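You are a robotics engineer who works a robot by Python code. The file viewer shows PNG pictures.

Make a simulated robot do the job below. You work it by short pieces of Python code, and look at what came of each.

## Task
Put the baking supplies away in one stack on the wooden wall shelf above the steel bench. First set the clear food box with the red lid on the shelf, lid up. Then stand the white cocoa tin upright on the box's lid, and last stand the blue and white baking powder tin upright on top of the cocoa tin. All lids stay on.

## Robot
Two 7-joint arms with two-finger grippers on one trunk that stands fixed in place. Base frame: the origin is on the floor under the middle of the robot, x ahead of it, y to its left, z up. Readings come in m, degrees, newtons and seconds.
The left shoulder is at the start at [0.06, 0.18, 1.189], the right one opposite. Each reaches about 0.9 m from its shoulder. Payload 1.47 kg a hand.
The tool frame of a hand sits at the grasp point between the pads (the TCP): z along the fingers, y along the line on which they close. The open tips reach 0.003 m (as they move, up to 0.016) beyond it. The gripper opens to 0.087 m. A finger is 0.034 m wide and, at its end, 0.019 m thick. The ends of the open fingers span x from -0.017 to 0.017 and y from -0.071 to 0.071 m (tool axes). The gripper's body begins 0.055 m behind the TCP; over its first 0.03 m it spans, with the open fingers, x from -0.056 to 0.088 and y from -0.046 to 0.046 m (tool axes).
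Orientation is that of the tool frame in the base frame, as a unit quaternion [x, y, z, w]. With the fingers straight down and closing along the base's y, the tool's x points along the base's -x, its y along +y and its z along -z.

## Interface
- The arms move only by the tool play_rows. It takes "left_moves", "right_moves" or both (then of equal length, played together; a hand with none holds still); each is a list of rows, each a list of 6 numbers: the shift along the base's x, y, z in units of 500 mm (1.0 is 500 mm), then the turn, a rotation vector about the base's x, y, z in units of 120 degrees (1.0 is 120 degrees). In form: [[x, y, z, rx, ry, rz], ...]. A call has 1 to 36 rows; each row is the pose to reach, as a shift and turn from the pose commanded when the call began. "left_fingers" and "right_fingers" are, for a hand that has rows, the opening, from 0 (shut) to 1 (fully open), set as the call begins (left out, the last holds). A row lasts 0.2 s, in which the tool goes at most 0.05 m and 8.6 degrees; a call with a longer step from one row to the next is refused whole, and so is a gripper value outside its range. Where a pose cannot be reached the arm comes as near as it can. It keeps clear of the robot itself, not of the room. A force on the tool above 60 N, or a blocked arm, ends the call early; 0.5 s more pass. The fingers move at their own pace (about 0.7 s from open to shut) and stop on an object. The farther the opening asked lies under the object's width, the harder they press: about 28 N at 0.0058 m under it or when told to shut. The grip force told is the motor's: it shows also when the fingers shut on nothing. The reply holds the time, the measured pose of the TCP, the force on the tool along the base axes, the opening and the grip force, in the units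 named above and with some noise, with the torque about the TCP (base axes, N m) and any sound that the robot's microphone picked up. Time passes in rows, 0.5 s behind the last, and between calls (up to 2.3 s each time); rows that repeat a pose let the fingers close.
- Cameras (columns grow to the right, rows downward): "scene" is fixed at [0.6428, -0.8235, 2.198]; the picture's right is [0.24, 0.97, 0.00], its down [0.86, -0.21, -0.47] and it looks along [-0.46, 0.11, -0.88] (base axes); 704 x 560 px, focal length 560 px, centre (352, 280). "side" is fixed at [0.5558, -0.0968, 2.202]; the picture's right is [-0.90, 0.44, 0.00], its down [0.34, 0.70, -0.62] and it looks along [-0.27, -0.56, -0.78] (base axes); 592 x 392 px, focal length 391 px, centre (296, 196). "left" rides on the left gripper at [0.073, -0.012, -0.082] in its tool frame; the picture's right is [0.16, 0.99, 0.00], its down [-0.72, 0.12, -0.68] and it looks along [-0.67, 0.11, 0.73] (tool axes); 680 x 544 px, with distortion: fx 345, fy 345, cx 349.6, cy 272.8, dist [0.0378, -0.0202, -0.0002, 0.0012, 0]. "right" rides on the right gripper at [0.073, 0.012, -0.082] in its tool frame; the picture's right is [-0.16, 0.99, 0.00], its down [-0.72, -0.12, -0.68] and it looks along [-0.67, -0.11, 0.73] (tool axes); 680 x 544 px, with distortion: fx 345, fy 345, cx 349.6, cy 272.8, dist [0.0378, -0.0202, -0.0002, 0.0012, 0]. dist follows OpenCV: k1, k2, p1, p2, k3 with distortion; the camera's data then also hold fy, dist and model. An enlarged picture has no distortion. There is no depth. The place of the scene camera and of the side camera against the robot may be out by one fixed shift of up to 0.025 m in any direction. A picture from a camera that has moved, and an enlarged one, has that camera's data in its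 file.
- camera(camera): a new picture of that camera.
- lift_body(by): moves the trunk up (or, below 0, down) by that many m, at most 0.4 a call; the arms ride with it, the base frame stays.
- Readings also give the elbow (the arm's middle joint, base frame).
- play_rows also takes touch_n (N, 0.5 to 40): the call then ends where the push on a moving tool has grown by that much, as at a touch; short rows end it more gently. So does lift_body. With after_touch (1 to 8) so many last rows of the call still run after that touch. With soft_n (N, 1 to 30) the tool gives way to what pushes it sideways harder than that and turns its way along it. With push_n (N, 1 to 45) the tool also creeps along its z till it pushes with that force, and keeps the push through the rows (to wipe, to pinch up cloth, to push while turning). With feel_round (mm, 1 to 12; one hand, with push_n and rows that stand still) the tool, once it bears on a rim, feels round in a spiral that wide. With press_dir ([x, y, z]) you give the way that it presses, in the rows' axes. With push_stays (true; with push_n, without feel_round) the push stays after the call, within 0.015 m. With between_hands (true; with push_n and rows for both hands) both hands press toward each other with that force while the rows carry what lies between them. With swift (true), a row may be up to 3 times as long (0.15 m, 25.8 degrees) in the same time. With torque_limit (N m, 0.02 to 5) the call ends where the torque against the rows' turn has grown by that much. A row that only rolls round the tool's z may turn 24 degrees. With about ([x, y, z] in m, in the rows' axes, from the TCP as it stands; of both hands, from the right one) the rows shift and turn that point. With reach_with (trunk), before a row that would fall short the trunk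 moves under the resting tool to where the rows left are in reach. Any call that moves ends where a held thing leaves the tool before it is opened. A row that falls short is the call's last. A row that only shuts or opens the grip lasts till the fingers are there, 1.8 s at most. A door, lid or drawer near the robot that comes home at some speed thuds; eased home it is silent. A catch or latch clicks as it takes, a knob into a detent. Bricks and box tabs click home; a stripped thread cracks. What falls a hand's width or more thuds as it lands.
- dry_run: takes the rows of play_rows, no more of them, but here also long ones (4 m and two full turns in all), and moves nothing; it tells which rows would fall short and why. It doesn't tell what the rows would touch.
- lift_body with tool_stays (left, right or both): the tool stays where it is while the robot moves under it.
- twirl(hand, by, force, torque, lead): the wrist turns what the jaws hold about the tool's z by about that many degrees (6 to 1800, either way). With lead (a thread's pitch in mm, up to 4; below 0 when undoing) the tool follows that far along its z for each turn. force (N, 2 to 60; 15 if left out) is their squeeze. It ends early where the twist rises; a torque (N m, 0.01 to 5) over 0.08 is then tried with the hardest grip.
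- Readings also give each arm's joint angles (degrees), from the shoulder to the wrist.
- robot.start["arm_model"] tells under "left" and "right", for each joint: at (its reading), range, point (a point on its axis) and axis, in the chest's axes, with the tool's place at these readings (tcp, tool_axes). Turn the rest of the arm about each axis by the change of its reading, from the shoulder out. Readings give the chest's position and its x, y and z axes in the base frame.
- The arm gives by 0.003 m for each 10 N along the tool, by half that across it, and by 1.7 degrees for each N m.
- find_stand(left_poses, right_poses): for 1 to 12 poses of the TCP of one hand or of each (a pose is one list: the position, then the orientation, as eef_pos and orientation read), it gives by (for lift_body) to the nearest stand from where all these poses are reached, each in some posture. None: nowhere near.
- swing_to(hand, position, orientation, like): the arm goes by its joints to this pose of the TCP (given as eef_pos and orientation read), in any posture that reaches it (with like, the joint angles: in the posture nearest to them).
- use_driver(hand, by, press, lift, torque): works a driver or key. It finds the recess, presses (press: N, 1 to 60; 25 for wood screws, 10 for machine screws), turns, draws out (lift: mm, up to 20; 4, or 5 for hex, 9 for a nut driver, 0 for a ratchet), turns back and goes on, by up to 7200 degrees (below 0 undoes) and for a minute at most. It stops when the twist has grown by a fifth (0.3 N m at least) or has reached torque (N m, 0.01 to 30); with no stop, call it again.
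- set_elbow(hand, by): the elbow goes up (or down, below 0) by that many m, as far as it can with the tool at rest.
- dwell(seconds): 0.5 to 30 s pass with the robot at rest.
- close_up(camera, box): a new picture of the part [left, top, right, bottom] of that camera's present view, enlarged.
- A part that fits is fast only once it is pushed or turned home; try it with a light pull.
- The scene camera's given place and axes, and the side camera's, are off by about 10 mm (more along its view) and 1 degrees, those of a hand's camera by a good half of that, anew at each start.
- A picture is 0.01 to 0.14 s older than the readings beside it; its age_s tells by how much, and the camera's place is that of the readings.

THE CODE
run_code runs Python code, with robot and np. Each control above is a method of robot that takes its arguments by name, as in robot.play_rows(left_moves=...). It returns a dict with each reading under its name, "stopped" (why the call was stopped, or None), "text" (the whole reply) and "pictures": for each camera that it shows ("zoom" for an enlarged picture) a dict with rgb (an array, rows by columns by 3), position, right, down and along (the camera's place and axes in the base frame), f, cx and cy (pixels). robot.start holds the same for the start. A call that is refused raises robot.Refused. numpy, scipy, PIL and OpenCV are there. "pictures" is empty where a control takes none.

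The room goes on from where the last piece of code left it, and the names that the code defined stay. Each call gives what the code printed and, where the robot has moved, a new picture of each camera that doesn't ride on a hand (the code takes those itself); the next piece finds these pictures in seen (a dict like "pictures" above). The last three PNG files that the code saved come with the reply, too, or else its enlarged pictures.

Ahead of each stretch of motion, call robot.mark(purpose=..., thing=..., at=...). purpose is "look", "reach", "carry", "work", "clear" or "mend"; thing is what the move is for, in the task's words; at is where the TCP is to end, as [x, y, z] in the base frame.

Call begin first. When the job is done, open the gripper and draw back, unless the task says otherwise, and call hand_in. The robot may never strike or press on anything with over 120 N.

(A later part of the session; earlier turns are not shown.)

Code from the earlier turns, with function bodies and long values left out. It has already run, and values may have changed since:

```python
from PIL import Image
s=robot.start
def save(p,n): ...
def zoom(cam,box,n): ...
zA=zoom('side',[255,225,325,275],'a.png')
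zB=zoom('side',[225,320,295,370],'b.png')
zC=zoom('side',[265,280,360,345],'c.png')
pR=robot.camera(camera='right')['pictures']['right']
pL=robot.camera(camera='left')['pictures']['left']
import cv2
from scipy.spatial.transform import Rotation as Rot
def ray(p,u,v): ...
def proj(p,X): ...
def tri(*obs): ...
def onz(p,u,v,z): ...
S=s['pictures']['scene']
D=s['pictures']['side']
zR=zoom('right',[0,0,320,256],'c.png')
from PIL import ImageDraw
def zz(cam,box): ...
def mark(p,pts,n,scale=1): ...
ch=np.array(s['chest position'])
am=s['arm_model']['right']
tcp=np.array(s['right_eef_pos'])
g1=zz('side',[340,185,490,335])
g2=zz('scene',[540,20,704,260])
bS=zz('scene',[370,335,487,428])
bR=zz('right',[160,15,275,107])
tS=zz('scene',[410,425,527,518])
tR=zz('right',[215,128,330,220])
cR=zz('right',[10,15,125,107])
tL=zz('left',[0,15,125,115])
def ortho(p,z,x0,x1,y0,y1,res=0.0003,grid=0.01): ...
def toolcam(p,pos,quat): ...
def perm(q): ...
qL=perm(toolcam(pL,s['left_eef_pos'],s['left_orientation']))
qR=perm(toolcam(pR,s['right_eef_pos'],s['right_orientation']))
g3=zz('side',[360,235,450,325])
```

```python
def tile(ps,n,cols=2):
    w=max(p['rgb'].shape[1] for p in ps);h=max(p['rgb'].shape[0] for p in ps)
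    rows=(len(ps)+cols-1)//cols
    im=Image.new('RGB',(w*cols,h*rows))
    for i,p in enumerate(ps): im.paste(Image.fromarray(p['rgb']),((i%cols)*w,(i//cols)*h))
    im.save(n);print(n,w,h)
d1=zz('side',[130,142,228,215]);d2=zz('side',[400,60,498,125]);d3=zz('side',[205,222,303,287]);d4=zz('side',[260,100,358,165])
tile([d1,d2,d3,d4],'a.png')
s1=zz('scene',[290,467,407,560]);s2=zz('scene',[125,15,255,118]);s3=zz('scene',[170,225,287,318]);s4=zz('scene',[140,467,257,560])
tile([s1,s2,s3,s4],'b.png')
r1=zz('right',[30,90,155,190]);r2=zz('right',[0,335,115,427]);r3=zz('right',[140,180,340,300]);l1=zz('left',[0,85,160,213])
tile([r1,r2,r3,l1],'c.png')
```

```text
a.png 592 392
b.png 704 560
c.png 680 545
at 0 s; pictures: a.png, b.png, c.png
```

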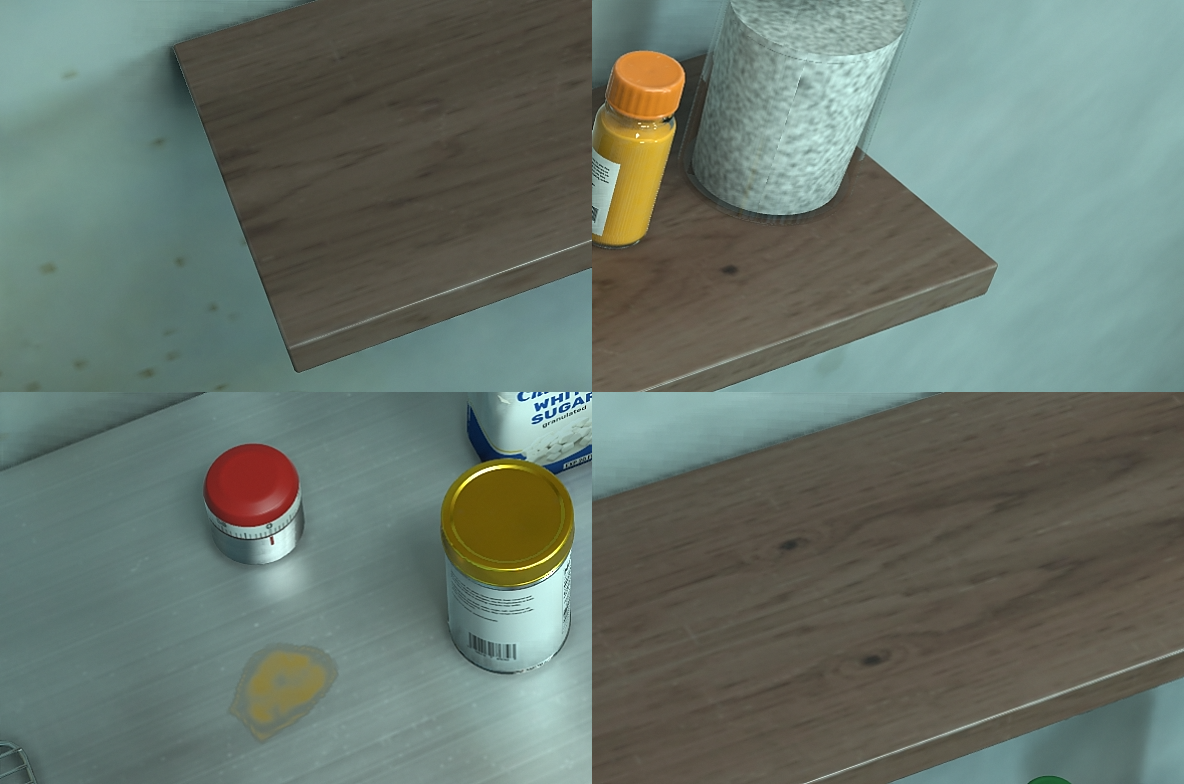

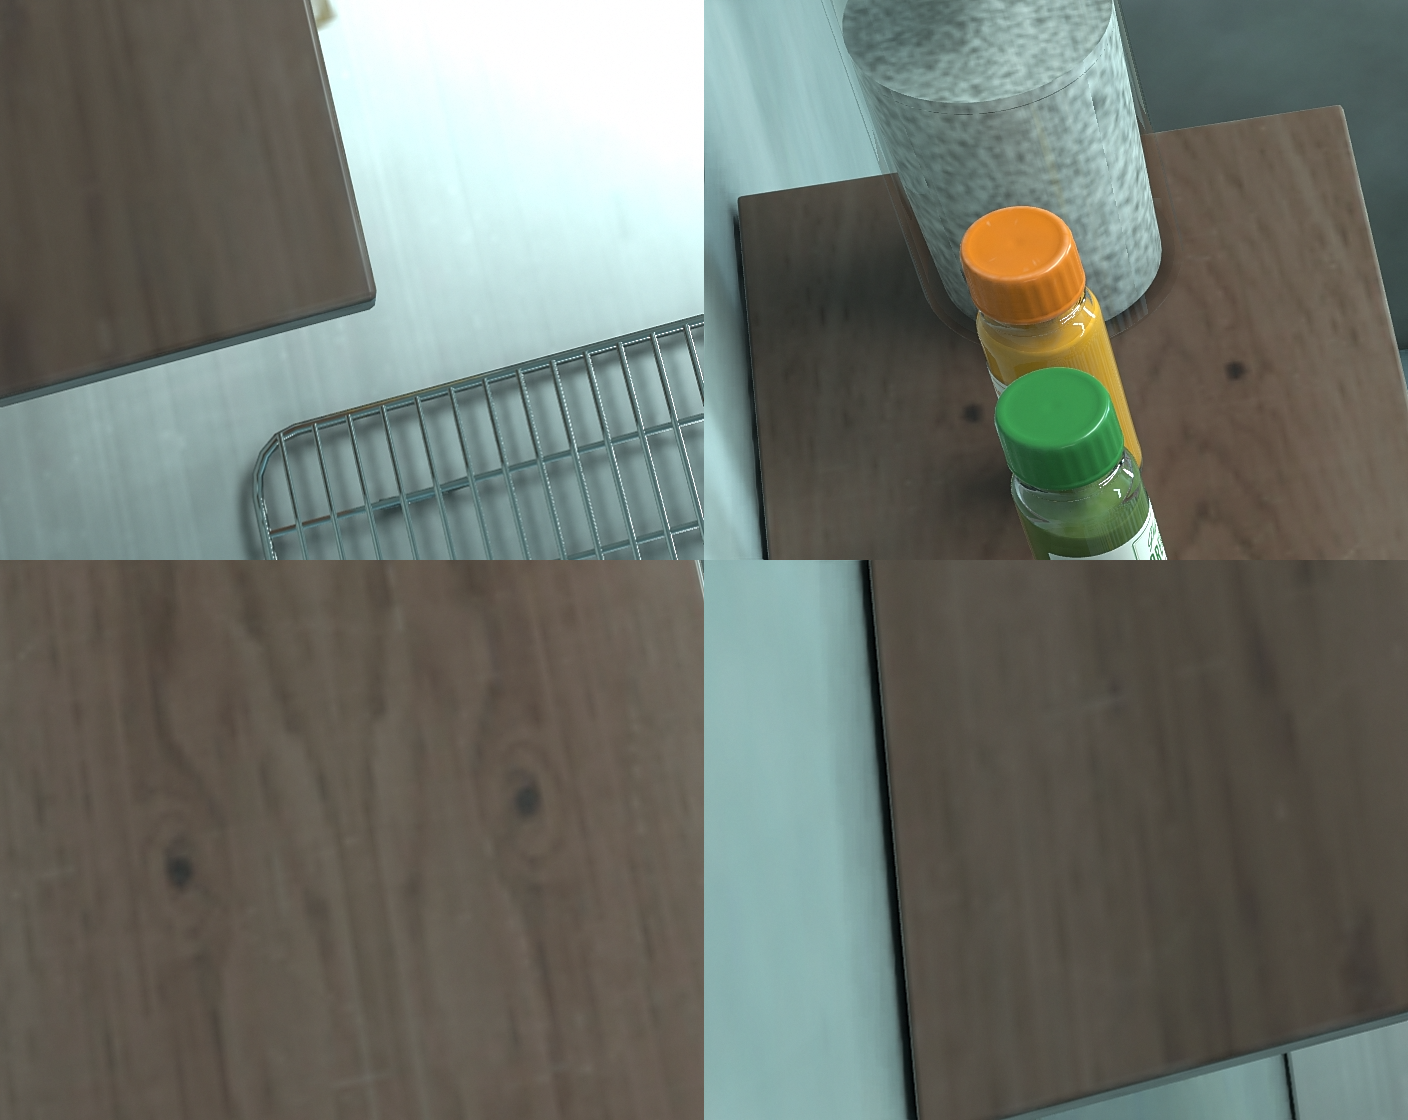

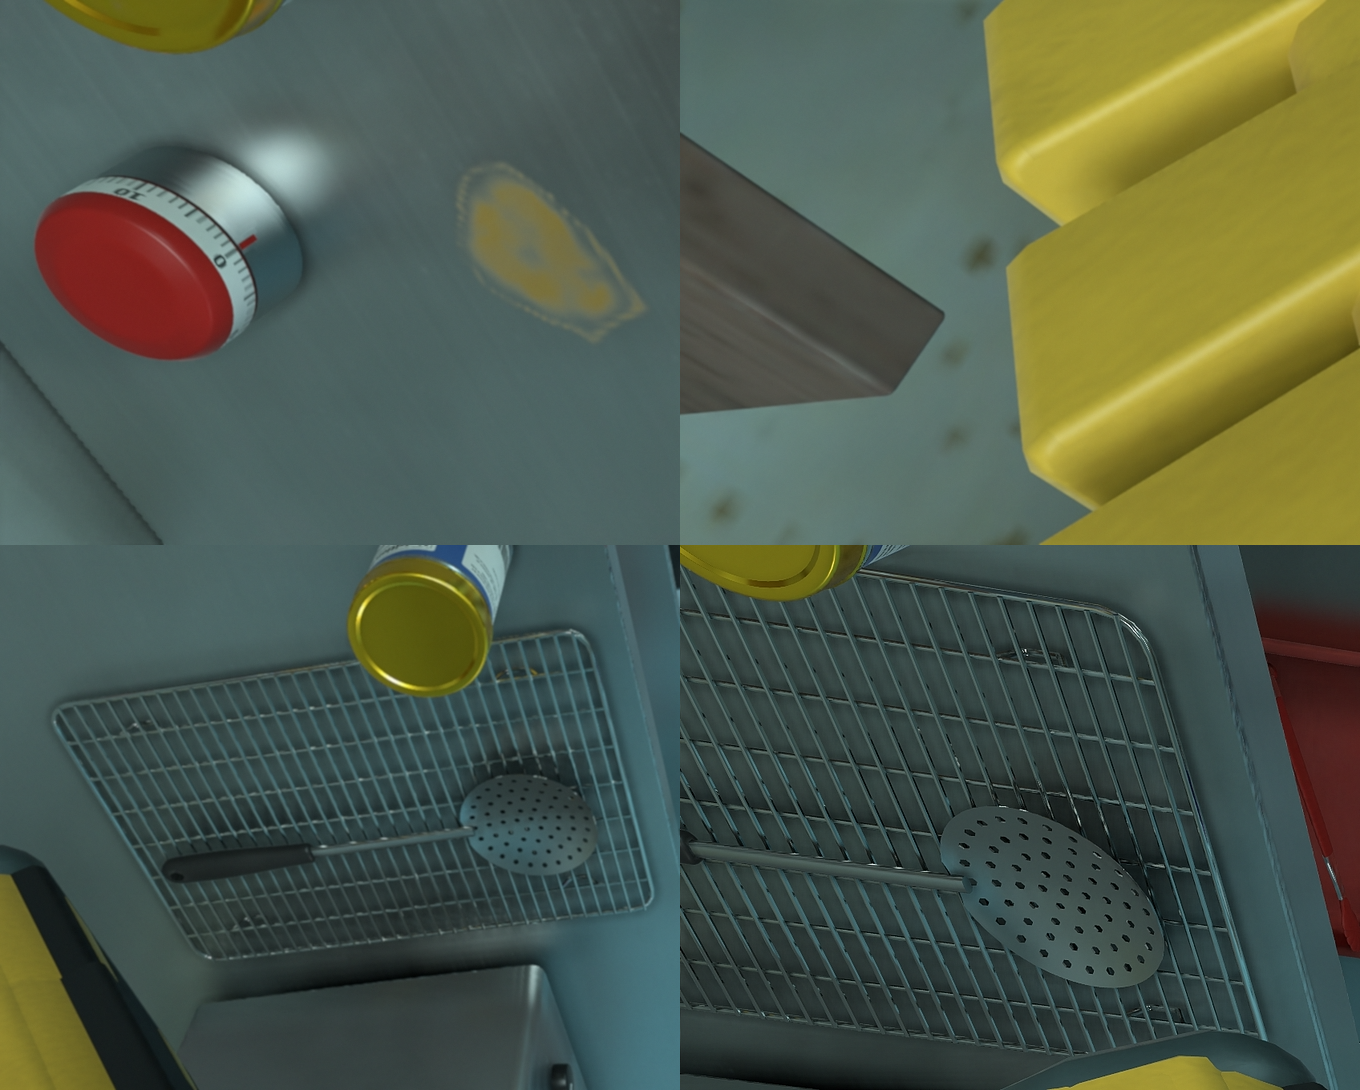

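```python
from scipy.optimize import least_squares
cams=['scene','side','right','left']
for p in (S,bS,tS,s1,s2,s3,s4,g2): p['cam']='scene'
for p in (D,zA,zB,zC,d1,d2,d3,d4,g1,g3): p['cam']='side'
for p in (pR,zR,bR,tR,cR,r1,r2,r3): p['cam']='right'
for p in (pL,tL,l1): p['cam']='left'
def zz(cam,box):
    p=robot.close_up(camera=cam,box=box)['pictures']['zoom'];p['cam']=cam;return p
def shot(cam):
    p=robot.camera(camera=cam)['pictures'][cam];p['cam']=cam;return p
CORR={c:np.zeros(6) for c in cams}
def cor(p,C=None):
    c=(C or CORR)[p['cam']]
    R=np.stack([p['right'],p['down'],p['along']],1)
    U,_,Vt=np.linalg.svd(R);R=U@Vt
    R2=R@Rot.from_rotvec(c[3:]).as_matrix()
    q=dict(p);q['position']=np.array(p['position'])+R@c[:3];q['right'],q['down'],q['along']=R2.T
    return q
OBS={
 'bp':[(tS,377,220.5),(zB,259,142),(tR,284.5,345.5)],
 'cocoa':[(zA,289.5,136),(cR,232,335)],
 'bplab1':[(tL,193,201),(tR,361,221),(zB,352,208)],
 'bplab2':[(tL,356,149),(tR,396,121),(zB,362,281)],
 'bpbar':[(tL,384,262),(tR,431,192),(zB,299,310)],
 'cobar':[(zA,268,307),(cR,572,328)],
 'rack1':[(tS,577,503),(tR,571,407),(tL,575,533)],
 'rack2':[(s1,301,526),(r3,90,744-545)],
 'clip1':[(zC,307,348),(bR,655,327)],
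 'clip2':[(zC,388,313),(bR,601,135)],
 'stain1':[(d3,262,742-392),(r1,648,308),(s1,333,19)],
 'stain2':[(d3,227,712-392),(r1,597,343)],
 'stain3':[(d3,281,681-392),(r1,525,248)],
 'timer':[(d3,272,545-392),(r1,255,238)],
 'shelfNF':[(d1,289,348),(s1,374,293),(r2,892-680,393)],
 'shelfNFb':[(d1,297,373),(s1,374,306),(r2,945-680,315)],
 'shelfFF':[(d2,997-592,263),(s2,1341-704,105)],
 'knot1':[(d4,873-592,660-392),(s3,526,800-560)],
 'knot2':[(d4,792-592,545-392),(s3,178,870-560)],
 'knot3':[(d2,729-592,270),(s2,1235-704,370)],
 'ocap':[(d2,650-592,70),(s2,1017-704,243)],
 'skim':[(r3,472,831-545),(l1,972-680,885-545)],
 'bowl':[(pR,559,151),(pL,439,178)],
}
KNOWN=[(g3,331,366,tcp+[.017,.071,0.006],.004),(g3,398,330,tcp+[-.017,.071,0.006],.004),
       (g2,652/1.6,626/1.6,tcp+[-.017,-.071,0.006],.004),(g2,692/1.6,698/1.6,tcp+[.017,-.071,0.006],.004)]
SAME=[(['shelfNF','shelfFF','knot1','knot2','knot3'],2,.001),(['stain1','stain2','stain3'],2,.001),(['rack1','rack2'],2,.001),(['shelfNF','shelfFF','shelfNFb'],1,.002),(['clip1','clip2'],2,.001)]
FIX=[('bowl',2,0.03,0.03)]
PTS={}
def BA(verbose=True):
    names=list(OBS)
    x0=np.concatenate([np.concatenate([CORR[c] for c in cams])]+[PTS[n] if n in PTS else tri(*OBS[n])[0] for n in names])
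    def res(x,rep=False):
        C={c:x[6*i:6*i+6] for i,c in enumerate(cams)};P={n:x[24+3*i:27+3*i] for i,n in enumerate(names)}
        cache={}
        def cc(p):
            if id(p) not in cache: cache[id(p)]=cor(p,C)
            return cache[id(p)]
        r=[]
        for c in cams:
            a,b=(.016,np.radians(.8)) if c in('scene','side') else (.004,np.radians(.5))
            r+=list(C[c][:3]/a)+list(C[c][3:]/b)
        for n in names:
            e=[]
            for p,u,v in OBS[n]:
                q=cc(p);dist=np.linalg.norm(P[n]-q['position'])
                sg=np.hypot(1.2,0.0005/dist*p['f'])
                d=(proj(q,P[n])[0]-[u,v]);r+=list(d/sg);e.append(np.round(d,1).tolist())
            if rep: print(n,P[n],e)
        for p,u,v,X,sg in KNOWN:
            o,d=ray(cc(p),u,v);e=(X-o)-d*((X-o)@d);r+=list(e/sg)
            if rep: print('known',e)
        for ns,ax,sg in SAME:
            v=np.array([P[n][ax] for n in ns]);r+=list((v-v.mean())/sg)
        for n,ax,val,sg in FIX: r.append((P[n][ax]-val)/sg)
        return np.array(r)
    sol=least_squares(res,x0,loss='soft_l1',f_scale=2,x_scale=0.01)
    x=sol.x
    for i,c in enumerate(cams): CORR[c]=x[6*i:6*i+6];print(c,CORR[c][:3],np.degrees(CORR[c][3:]))
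    for i,n in enumerate(names): PTS[n]=x[24+3*i:27+3*i]
    if verbose: res(x,True)
    print('cost',sol.cost)
BA()
```

```text
scene [-0.0105 -0.0128  0.0153] [0.1316 0.1906 0.0258]
side [ 0.0023 -0.0021  0.0071] [0.5921 0.452  0.1783]
right [-0.0007  0.0027  0.0114] [ 0.2686 -0.107  -0.0019]
left [ 0.0004  0.0011 -0.0025] [ 0.0164 -0.3796  0.153 ]
bp [ 0.4714 -0.5316  0.9898] [[-0.7, 0.2], [1.0, 0.3], [0.2, 0.8]]
cocoa [ 0.2283 -0.7972  0.9914] [[0.1, -1.0], [0.5, -0.1]]
bplab1 [ 0.447  -0.5029  0.9568] [[-1.0, -0.2], [0.7, -0.9], [-1.1, 1.2]]
bplab2 [ 0.4473 -0.5025  0.8746] [[0.2, 0.6], [2.9, -1.4], [-0.9, -4.7]]
bpbar [ 0.4766 -0.4976  0.8863] [[0.8, -3.5], [-1.0, 15.3], [0.3, 0.8]]
cobar [ 0.2534 -0.771   0.8912] [[0.1, 1.9], [-1.1, 0.2]]
rack1 [ 0.5681 -0.4668  0.8793] [[-0.5, -0.9], [-0.5, -4.0], [-0.2, 6.7]]
rack2 [ 0.5708 -0.8381  0.8793] [[2.5, 1.5], [-4.5, -1.7]]
clip1 [ 0.2948 -0.4706  0.9231] [[1.7, 2.5], [-2.4, 1.0]]
clip2 [ 0.2468 -0.4698  0.9232] [[-0.6, -0.6], [0.6, -0.3]]
stain1 [ 0.4045 -0.7882  0.8645] [[-1.7, 0.4], [0.3, -0.9], [-0.4, -0.5]]
stain2 [ 0.4151 -0.817   0.8639] [[0.3, 0.0], [-0.0, 0.2]]
stain3 [ 0.3757 -0.8233  0.8637] [[1.0, -1.6], [0.8, 0.6]]
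timer [ 0.3482 -0.9012  0.8917] [[0.0, -0.6], [0.3, -0.1]]
shelfNF [ 0.5479 -0.8086  1.3714] [[0.2, 0.4], [0.4, 0.8], [-0.6, -0.2]]
shelfNFb [ 0.5484 -0.809   1.3515] [[0.2, -0.7], [-1.2, -0.8], [1.2, 0.4]]
shelfFF [-0.4498 -0.81    1.3712] [[-0.1, -0.2], [0.4, -0.1]]
knot1 [ 0.13   -0.871   1.3715] [[0.3, 0.1], [-0.1, 0.3]]
knot2 [ 0.1288 -0.9681  1.3713] [[-0.9, 0.7], [-0.3, -1.2]]
knot3 [-0.3107 -0.871   1.3714] [[0.5, -0.5], [0.1, 0.7]]
ocap [-0.2706 -0.9297  1.4751] [[-0.3, 0.4], [-0.1, -0.5]]
skim [ 0.6975 -0.5863  0.8752] [[-0.1, 1.0], [0.2, -0.7]]
bowl [1.0057 0.549  0.0104] [[0.7, 0.5], [-0.7, -0.6]]
known [-0.0004 -0.0013  0.0005]
known [-0.0008 -0.0011  0.0007]
known [ 0.0032  0.0006 -0.0016]
known [ 0.0021 -0.0001 -0.0012]
cost 51.22660479651472
at 0 s; pictures: none, as the robot has not moved
```

```python
del OBS['bpbar']
BA(False)
ims=[ortho(cor(p),0.927,0.2,0.34,-0.66,-0.44,res=0.00035) for p in (bS,zC,bR)]
def hcat(ims,n,cols=2):
    w=max(i.size[0] for i in ims);h=max(i.size[1] for i in ims);rows=(len(ims)+cols-1)//cols
    im=Image.new('RGB',(w*cols,h*rows))
    for i,p in enumerate(ims): im.paste(p,((i%cols)*w,(i//cols)*h))
    im.save(n)
hcat(ims,'a.png')
ims=[ortho(cor(p),0.991,0.42,0.53,-0.59,-0.47,res=0.00025) for p in (tS,zB,tR)]+[ortho(cor(p),0.992,0.17,0.28,-0.86,-0.74,res=0.00025) for p in (zA,cR)]
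hcat(ims,'b.png',3)
qR=perm(toolcam(cor(pR),s['right_eef_pos'],s['right_orientation']))
ortho(qR,0.017,-0.03,0.09,-0.1,0.1,res=0.0002).save('c.png')
for p,u,v in[(bS,520,0),(bS,703,510),(tS,472,0),(tS,680,559),(tR,567,0),(tR,672,540),(tL,548,0),(tL,672,480)]: print(onz(cor(p),u,v,0.864))
```

```text
scene [-0.0111 -0.0124  0.0133] [0.1489 0.1685 0.0432]
side [ 0.0013 -0.002   0.0054] [0.6202 0.4906 0.1917]
right [-0.0008  0.0027  0.0105] [ 0.3073 -0.0894 -0.0245]
left [ 0.0003  0.0008 -0.0026] [ 0.0021 -0.3394  0.131 ]
cost 33.586758576863495
[ 0.149  -0.4361  0.864 ]
[ 0.3726 -0.436   0.864 ]
[ 0.3853 -0.4366  0.864 ]
[ 0.5951 -0.4339  0.864 ]
[ 0.4181 -0.4338  0.864 ]
[ 0.6476 -0.4422  0.864 ]
[ 0.3964 -0.4308  0.864 ]
[ 0.5461 -0.4323  0.864 ]
at 0 s; pictures: a.png, b.png, c.png
```

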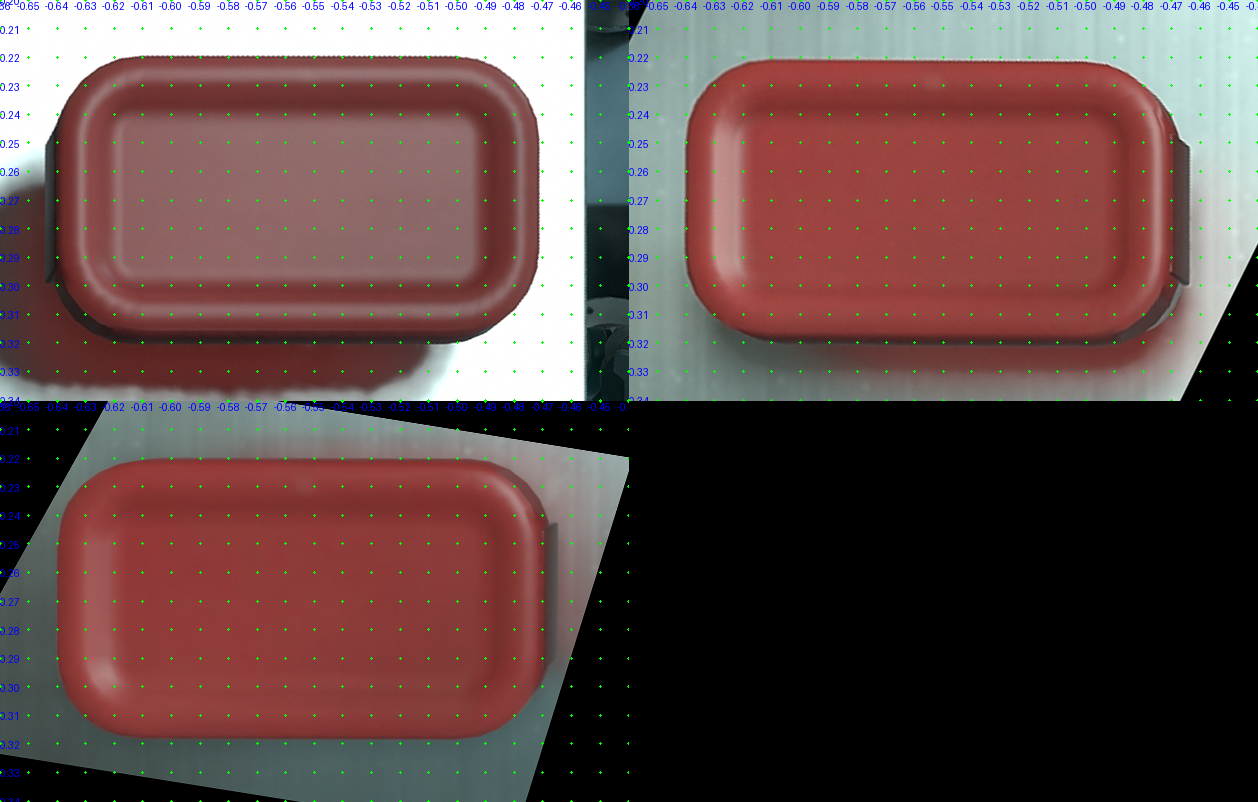

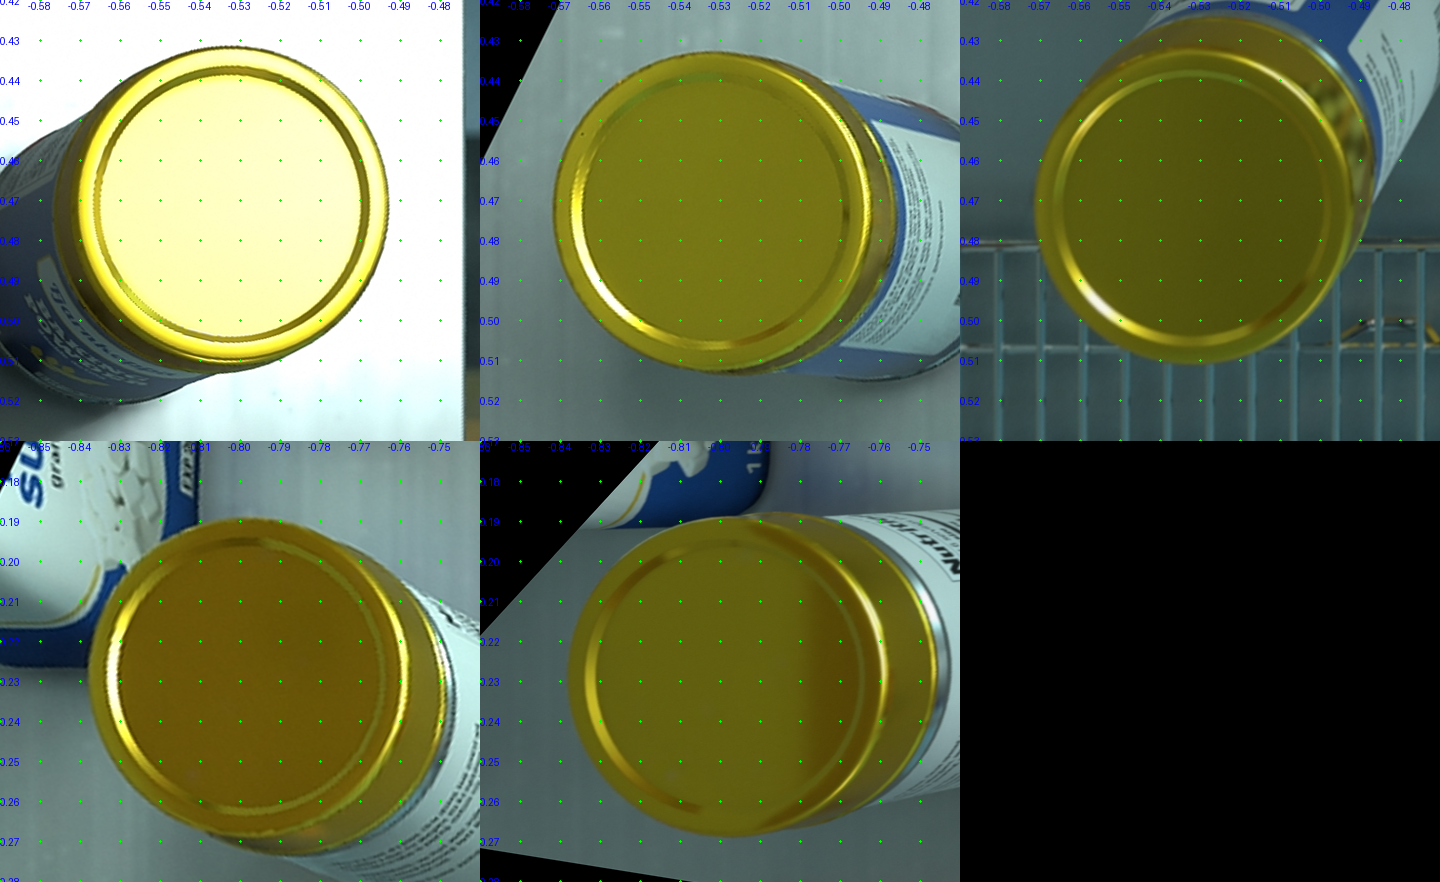

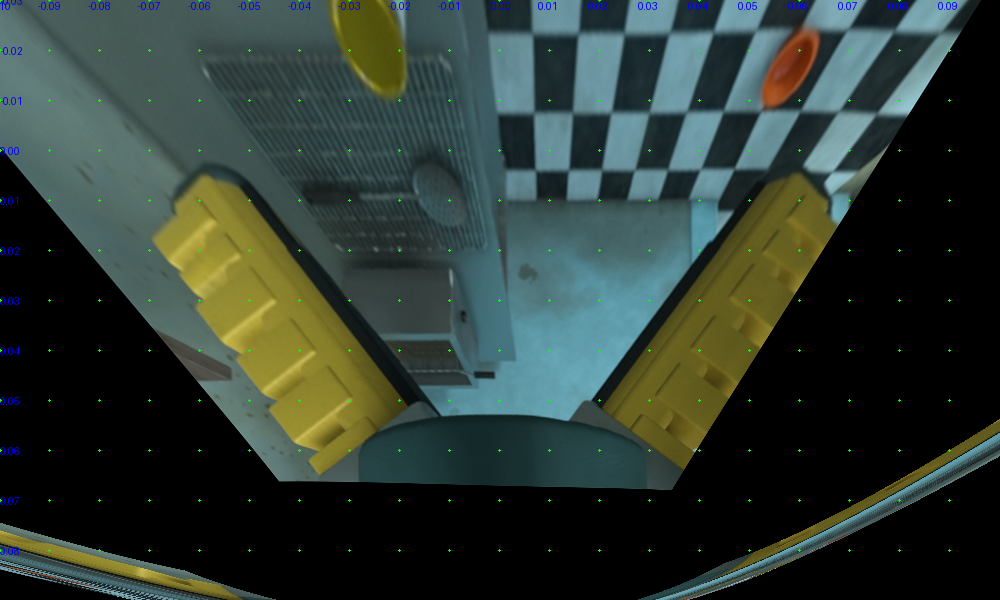

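```python
f1=zz('left',[10,180,330,500]);save(f1,'a.png')
f2=zz('scene',[565,140,655,215]);save(f2,'b.png')
f3=zz('side',[295,315,340,345]);save(f3,'c.png')
```

```text
at 0 s; pictures: a.png, b.png, c.png
```

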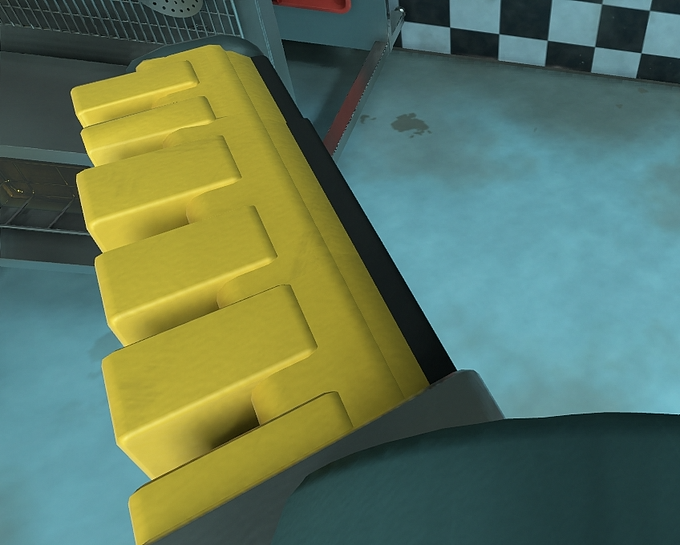

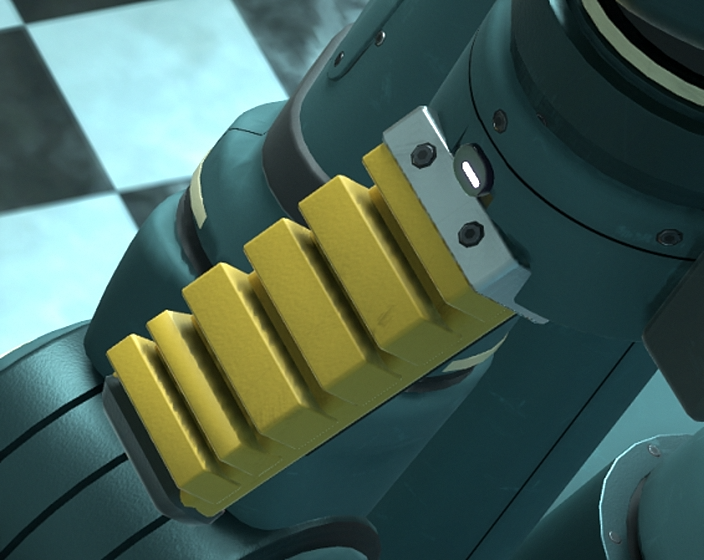

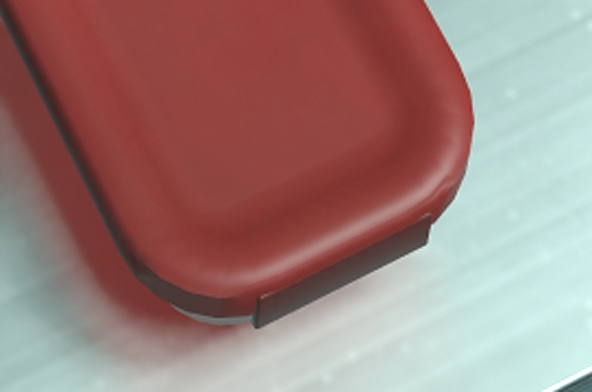

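```python
from scipy.spatial.transform import Slerp
from scipy.interpolate import CubicSpline, PchipInterpolator
def ori(yaw=0,pitch=0,roll=0):
    # tool z along -y, camera up; yaw about base z (+ turns toward +x), pitch down positive, roll about tool z
    R0=Rot.from_matrix(np.array([[0,-1,0],[0,0,-1],[1,0,0]],float))
    return Rot.from_euler('z',yaw,degrees=True)*Rot.from_euler('x',pitch,degrees=True)*R0*Rot.from_euler('z',roll,degrees=True)
print(ori().as_matrix(),ori(0,30).as_matrix())
CMD=[np.array([0.2315,-0.319,1.530]),Rot.from_quat([0,1,0,0])]
def path(wps,start=None,step=0.035,astep=6.5,smooth=0.04,nmin=3):
    st=start or CMD
    P=np.array([st[0]]+[np.array(w[0],float) for w in wps]);Rs=Rot.concatenate([st[1]]+[w[1] for w in wps])
    L=[max(np.linalg.norm(P[i+1]-P[i])/step,np.degrees((Rs[i+1]*Rs[i].inv()).magnitude())/astep,1e-3) for i in range(len(P)-1)]
    T=np.concatenate([[0],np.cumsum(L)]);N=600
    t=np.linspace(0,T[-1],N);PP=np.stack([np.interp(t,T,P[:,k]) for k in range(3)],1)
    Q=Slerp(T,Rs)(t).as_quat()
    for i in range(1,N):
        if Q[i]@Q[i-1]<0:Q[i]*=-1
    if len(wps)>1 and smooth>0:
        w=int(min(N/4,smooth/step/T[-1]*N))
        def sm(A):
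            E=np.concatenate([2*A[0]-A[w:0:-1],A,2*A[-1]-A[-2:-w-2:-1]]);k=np.ones(2*w+1)/(2*w+1)
            return np.stack([np.convolve(E[:,j],k,'valid') for j in range(A.shape[1])],1)
        if w>0: PP=sm(PP);Q=sm(Q)
    n=max(nmin,int(np.ceil(T[-1]))+2)
    v=np.minimum(1,np.minimum(np.arange(1,n+1),np.arange(n,0,-1))/3.);u=np.cumsum(v)/v.sum()*(N-1)
    f=lambda A:np.stack([np.interp(u,np.arange(N),A[:,j]) for j in range(A.shape[1])],1)
    return [(p,Rot.from_quat(q)) for p,q in zip(f(PP),f(Q))]
def rows(poses,start=None):
    st=start or CMD
    return [list(map(float,np.concatenate([(p-st[0])/0.5,np.degrees((r*st[1].inv()).as_rotvec())/120]))) for p,r in poses]
def dry(poses):
    r=robot.dry_run(right_moves=rows(poses));print(r['text']);return r
LAST=None
def rep(r):
    R=Rot.from_quat(r['right_orientation']);M=R.as_matrix()
    print('stopped',r['stopped'],'| t',r['clock'],'pos',r['right_eef_pos'],'cmd',CMD[0],'roterr',np.degrees((R*CMD[1].inv()).as_rotvec()).round(2))
    print('F',r['right_ft_force'],'M',r['right_moment'],'open',r['right_opening'],'grip',r['right_grip_force'],'q',r['right_joint angles'],'elbow',r['right_elbow'],'chest',r['chest position'])
    for l in r['text'].split('\n'):
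        if not l.startswith(('left_','right_','chest','clock','trunk')): print('  >',l)
def play(poses,fingers=None,**kw):
    global LAST
    if fingers is not None: kw['right_fingers']=fingers
    r=robot.play_rows(right_moves=rows(poses),**kw);LAST=r
    if r['stopped']: CMD[0]=np.array(r['right_eef_pos']);CMD[1]=Rot.from_quat(r['right_orientation'])
    else: CMD[0]=np.array(poses[-1][0]);CMD[1]=poses[-1][1]
    rep(r);return r
def pz(p,R): return list(map(float,p))+list(map(float,R.as_quat()))
P1=path([([0.2685,-0.39,0.93],ori()),([0.2685,-0.48,0.888],ori())])
print(len(P1));dry(P1)
for name,ps in dict(box=[pz([0.2685,-0.39,0.9],ori()),pz([0.2685,-0.49,0.888],ori())],
   boxroll=[pz([0.2685,-0.34,0.895],ori(0,0,90)),pz([0.2685,-0.41,0.895],ori(0,0,90))],
   boxroll2=[pz([0.2685,-0.34,0.895],ori(0,0,-90)),pz([0.2685,-0.41,0.895],ori(0,0,-90))],
   cocoa=[pz([0.229,-0.8,0.935],ori())],bp=[pz([0.472,-0.532,0.935],ori(20))],
   shelf=[pz([0.15,-0.83,1.395],ori()),pz([0.15,-0.9,1.51],ori()),pz([0.15,-0.9,1.65],ori())]).items():
    print(name,robot.find_stand(right_poses=ps)['text'])
```

```text
[[ 0. -1.  0.]
 [ 0.  0. -1.]
 [ 1.  0.  0.]] [[ 0.    -1.     0.   ]
 [-0.5    0.    -0.866]
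 [ 0.866  0.    -0.5  ]]
24
right hand would fall short: row 13, 14, 15, 16, 17, 18, 19, 20, 21, 22, 23, 24 (row 13: joint 4 at its end (1 is at the shoulder); short by 0.022 m and 4.0 degrees; another posture of the arm reaches the last pose; with reach_with the robot looks for a place from which the rows are in reach)
box by: 0.0
boxroll by: 0.0
boxroll2 by: 0.0
cocoa by: 0.0
bp by: 0.0
shelf by: None
at 0 s; pictures: scene, side
```

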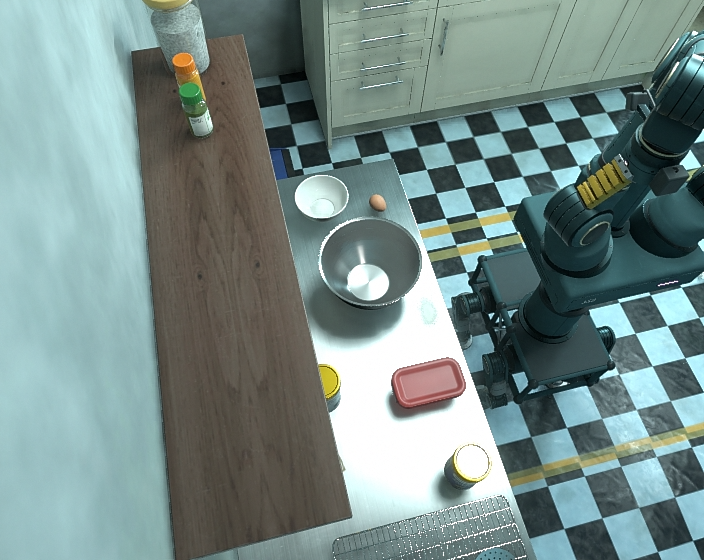

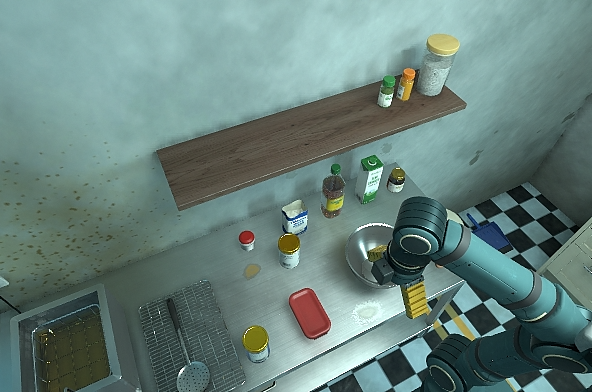

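```python
AT=np.radians(am['at']);RNG=np.radians(am['range']);PT=np.array(am['point']);AX=np.array(am['axis']);AX/=np.linalg.norm(AX,axis=1)[:,None]
TA=np.array(am['tool_axes']).T
def fk(q,chest=ch):
    R=np.eye(3);t=np.zeros(3);pts=[]
    for i in range(7):
        pts.append(R@PT[i]+t+chest)
        Ri=Rot.from_rotvec(AX[i]*(q[i]-AT[i])).as_matrix()
        t=t+R@(PT[i]-Ri@PT[i]);R=R@Ri
    return R@np.array(am['tcp'])+t+chest,R@TA,np.array(pts)
for q4 in (2,10,20,30,60,147):
    q=AT.copy();q[3]=np.radians(q4);_,_,pp=fk(q);print(q4,np.linalg.norm(pp[5]-pp[1]))
for x in (0.06,0.15,0.25):
  for y in (-0.87,-0.89,-0.90):
    print(x,y,[(z,robot.find_stand(right_poses=[pz([x,y,z],ori(np.degrees(np.arctan2(x-0.06,0.72))))])['text']) for z in (1.40,1.52,1.60,1.62,1.64,1.66)])
```

```text
2 0.7011280649131838
10 0.7038078778084561
20 0.7023434870612272
30 0.6955423947645452
60 0.643840617126244
147 0.27211026966090796
0.06 -0.87 [(1.4, 'by: 0.0'), (1.52, 'by: 0.0'), (1.6, 'by: 0.0'), (1.62, 'by: 0.0'), (1.64, 'by: None'), (1.66, 'by: None')]
0.06 -0.89 [(1.4, 'by: 0.0'), (1.52, 'by: 0.0'), (1.6, 'by: 0.0'), (1.62, 'by: None'), (1.64, 'by: None'), (1.66, 'by: None')]
0.06 -0.9 [(1.4, 'by: 0.0'), (1.52, 'by: 0.0'), (1.6, 'by: None'), (1.62, 'by: None'), (1.64, 'by: None'), (1.66, 'by: None')]
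0.15 -0.87 [(1.4, 'by: 0.0'), (1.52, 'by: 0.0'), (1.6, 'by: 0.0'), (1.62, 'by: 0.0'), (1.64, 'by: None'), (1.66, 'by: None')]
0.15 -0.89 [(1.4, 'by: 0.0'), (1.52, 'by: 0.0'), (1.6, 'by: 0.0'), (1.62, 'by: None'), (1.64, 'by: None'), (1.66, 'by: None')]
0.15 -0.9 [(1.4, 'by: 0.0'), (1.52, 'by: 0.0'), (1.6, 'by: None'), (1.62, 'by: None'), (1.64, 'by: None'), (1.66, 'by: None')]
0.25 -0.87 [(1.4, 'by: 0.0'), (1.52, 'by: 0.0'), (1.6, 'by: 0.0'), (1.62, 'by: None'), (1.64, 'by: None'), (1.66, 'by: None')]
0.25 -0.89 [(1.4, 'by: 0.0'), (1.52, 'by: 0.0'), (1.6, 'by: None'), (1.62, 'by: None'), (1.64, 'by: None'), (1.66, 'by: None')]
0.25 -0.9 [(1.4, 'by: 0.0'), (1.52, 'by: 0.0'), (1.6, 'by: None'), (1.62, 'by: None'), (1.64, 'by: None'), (1.66, 'by: None')]
at 0 s; pictures: scene, side
```

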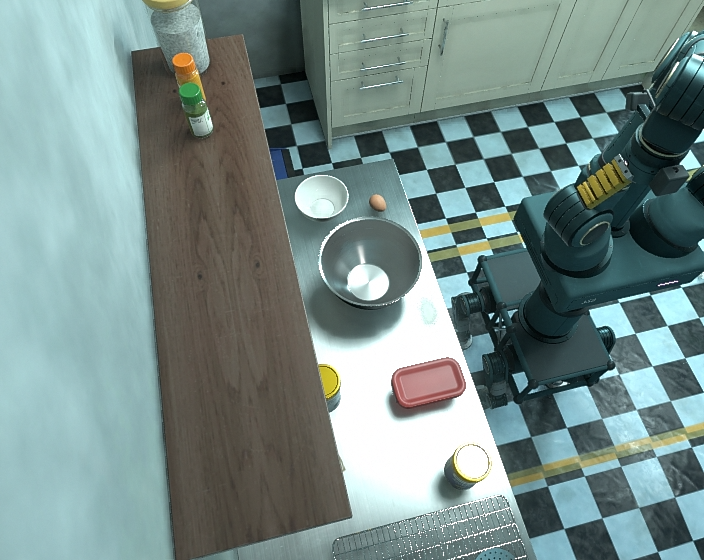

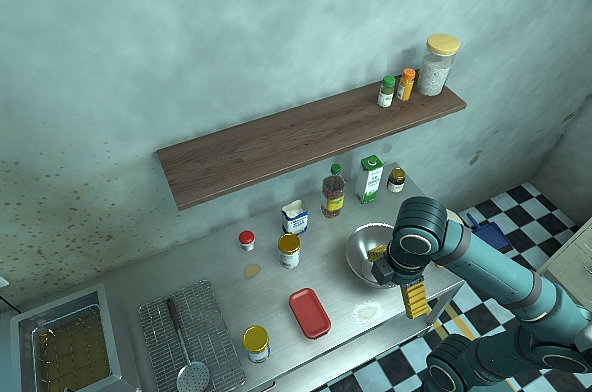

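```python
def ik(p,R,q0,chest=ch):
    q=q0.copy()
    for it in range(60):
        t,M,pts=fk(q,chest)
        e=np.concatenate([p-t,0.3*Rot.from_matrix(R.as_matrix()@M.T).as_rotvec()])
        if np.linalg.norm(e)<1e-4:break
        J=np.zeros((6,7))
        for i in range(7):
            d=q.copy();d[i]+=1e-5;t2,M2,_=fk(d,chest)
            J[:,i]=np.concatenate([t2-t,0.3*Rot.from_matrix(M2@M.T).as_rotvec()])/1e-5
        dq=J.T@np.linalg.solve(J@J.T+1e-4*np.eye(6),e)
        q=np.clip(q+dq*min(1,0.2/np.abs(dq).max()),RNG[:,0],RNG[:,1])
    return q,np.linalg.norm(e),pts
def sim(poses,q0,chest=ch,every=3):
    q=np.radians(q0)
    for i,(p,R) in enumerate(poses):
        q,e,pts=ik(p,R,q,chest)
        if i%every==0 or i==len(poses)-1: print(i+1,np.degrees(q).round(0),'err %.3f'%e,'elbow',pts[3].round(2),'wd %.3f'%np.linalg.norm(pts[5]-pts[1]))
P1=path([([0.35,-0.48,1.12],ori(0,25)),([0.30,-0.41,0.95],ori(0,5)),([0.2685,-0.41,0.895],ori()),([0.2685,-0.48,0.888],ori())])
print(len(P1));dry(P1);sim(P1,am['at'])
for z in (1.60,1.62,1.64,1.66):
    dry(path([([0.15,-0.9,z],ori(5))]))
```

```text
28
every row is in reach
1 [ 77. -37.  30.  84.   4. 113. -49.] err 0.000 elbow [ 0.04 -0.11  1.55] wd 0.571
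4 [ 75. -37.  36.  97.  -7. 100. -58.] err 0.000 elbow [ 0.03 -0.1   1.55] wd 0.522
7 [ 76. -35.  43. 110. -19.  83. -62.] err 0.000 elbow [ 0.04 -0.11  1.55] wd 0.464
10 [ 81. -31.  53. 122. -33.  67. -61.] err 0.000 elbow [ 0.06 -0.13  1.55] wd 0.407
13 [ 96. -28.  70. 131. -54.  53. -51.] err 0.000 elbow [ 0.11 -0.15  1.55] wd 0.357
16 [125. -37.  92. 138. -81.  37. -31.] err 0.000 elbow [ 0.22 -0.13  1.52] wd 0.323
19 [ 129.  -79.   96.  143. -125.   15.   33.] err 0.063 elbow [0.32 0.04 1.34] wd 0.295
22 [129. -84. 121. 142. -96.  33.  30.] err 0.111 elbow [0.32 0.06 1.3 ] wd 0.299
25 [129. -84. 136. 138. -85.  45.  38.] err 0.213 elbow [0.31 0.07 1.29] wd 0.321
28 [129. -84. 132. 139. -98.  44.  50.] err 0.288 elbow [0.31 0.06 1.29] wd 0.314
every row is in reach
every row is in reach
every row is in reach
right hand would fall short: row 21 (row 21: the arm is stretched; short by 0.012 m and 2.0 degrees; no clear posture reaches the last pose from here; with reach_with the robot looks for a place from which the rows are in reach)
at 0 s; pictures: scene, side
```

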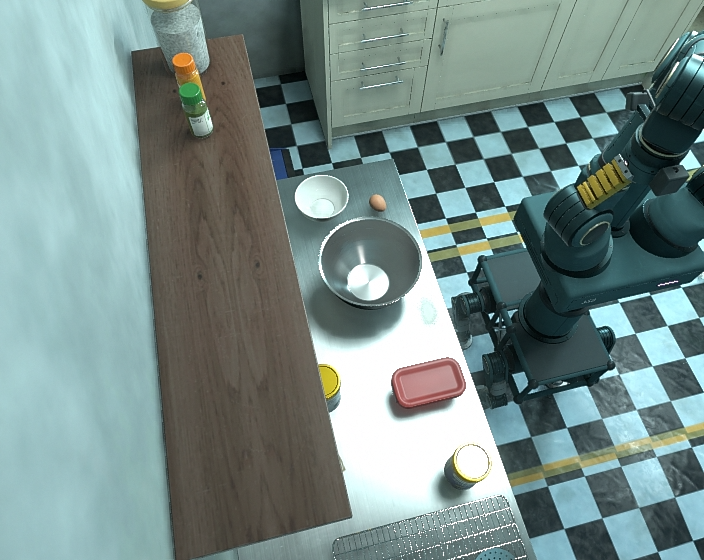

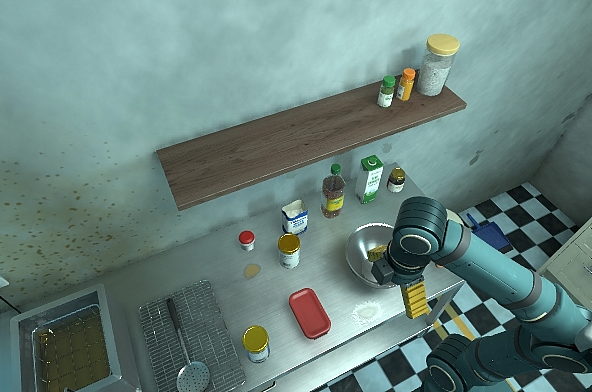

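```python
robot.mark(purpose='reach',thing='clear food box with the red lid',at=[0.2685,-0.48,0.888])
P=path([([0.35,-0.48,1.12],ori(0,25))],step=0.04,astep=7.5)
dry(P)
r=play(P,fingers=0.8)
pA=shot('right');save(pA,'a.png');rA=r
qR=perm(toolcam(cor(pA),r['right_eef_pos'],r['right_orientation']))
ortho(qR,0.017,-0.03,0.09,-0.1,0.1,res=0.0002).save('b.png')
```

```text
every row is in reach
stopped None | t 4.5 pos [0.348, -0.4807, 1.1197] cmd [ 0.35 -0.48  1.12] roterr [-0.11 -0.24 -0.23]
F [0.9, 0.8, 0.2] M [0.0, 0.01, 0.02] open 0.0709 grip 2.6 q [61.6, 20.6, 44.5, 139.3, -110.9, 89.8, -28.6] elbow [0.158, -0.4093, 1.4593] chest [0.0313, -0.0007, 1.1886]
  > right joints allow a turn about the tool's z of: [210.0, -140.0]
at 5 s; pictures: scene, side, a.png, b.png
```

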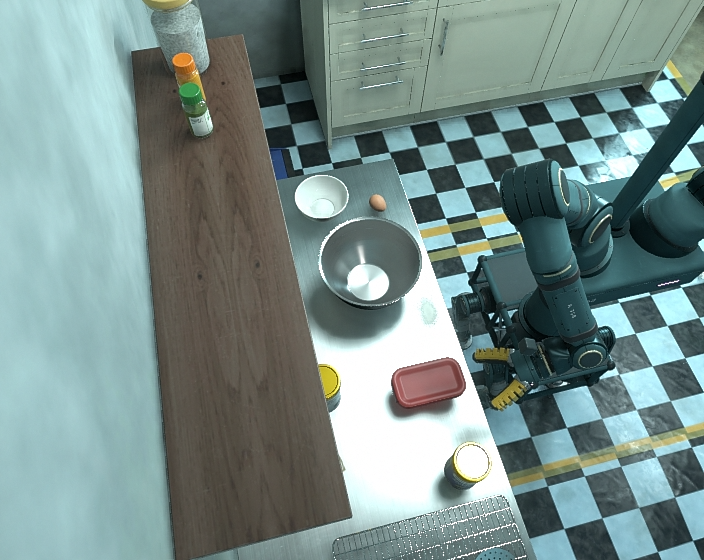

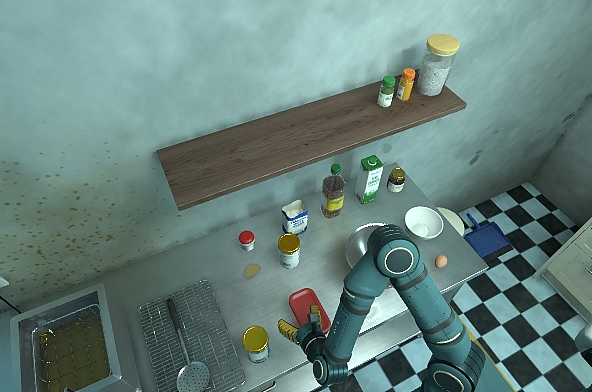

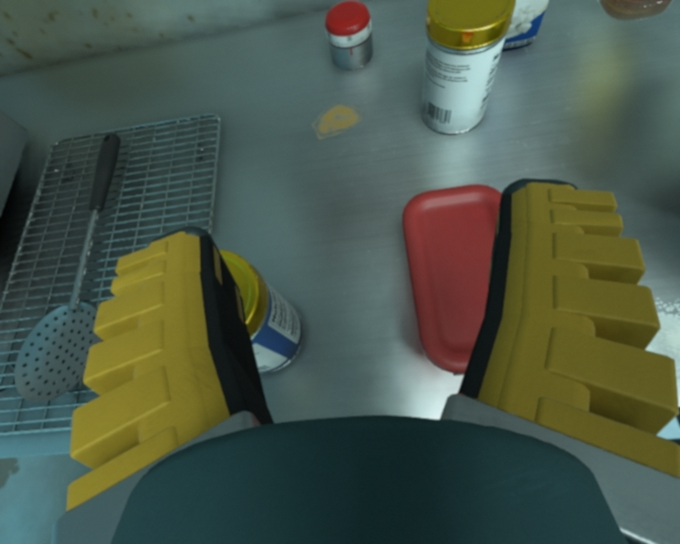

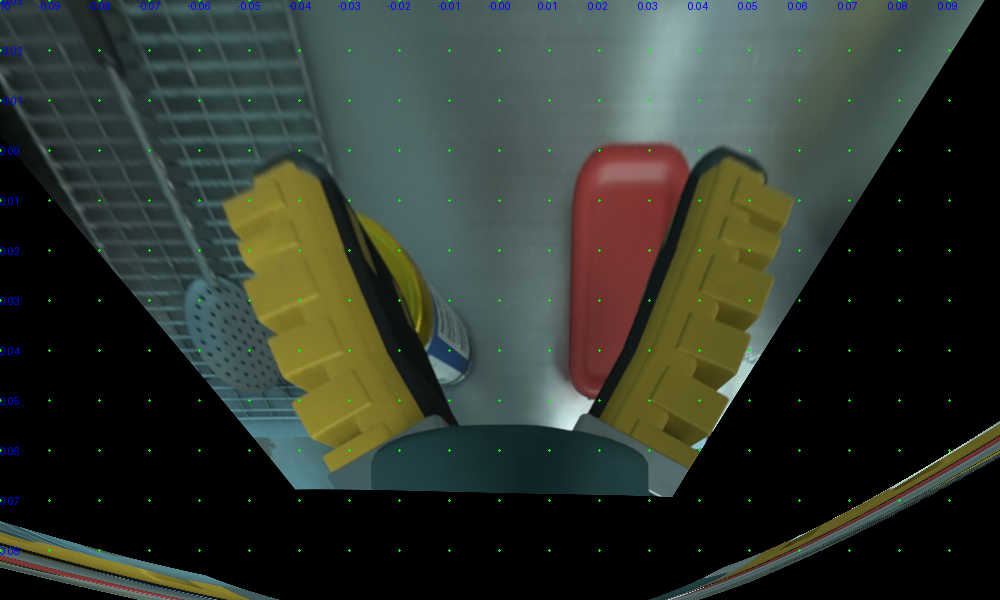

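```python
a1=zz('right',[295,0,480,148]);a2=zz('right',[110,95,250,207]);a3=zz('right',[200,240,375,380]);a4=zz('right',[370,240,545,380])
tile([a1,a2,a3,a4],'a.png')
g4=zz('scene',[460,325,577,418]);save(g4,'b.png')
g5=zz('side',[260,295,358,360]);save(g5,'c.png')
```

```text
a.png 680 545
at 5 s; pictures: a.png, b.png, c.png
```

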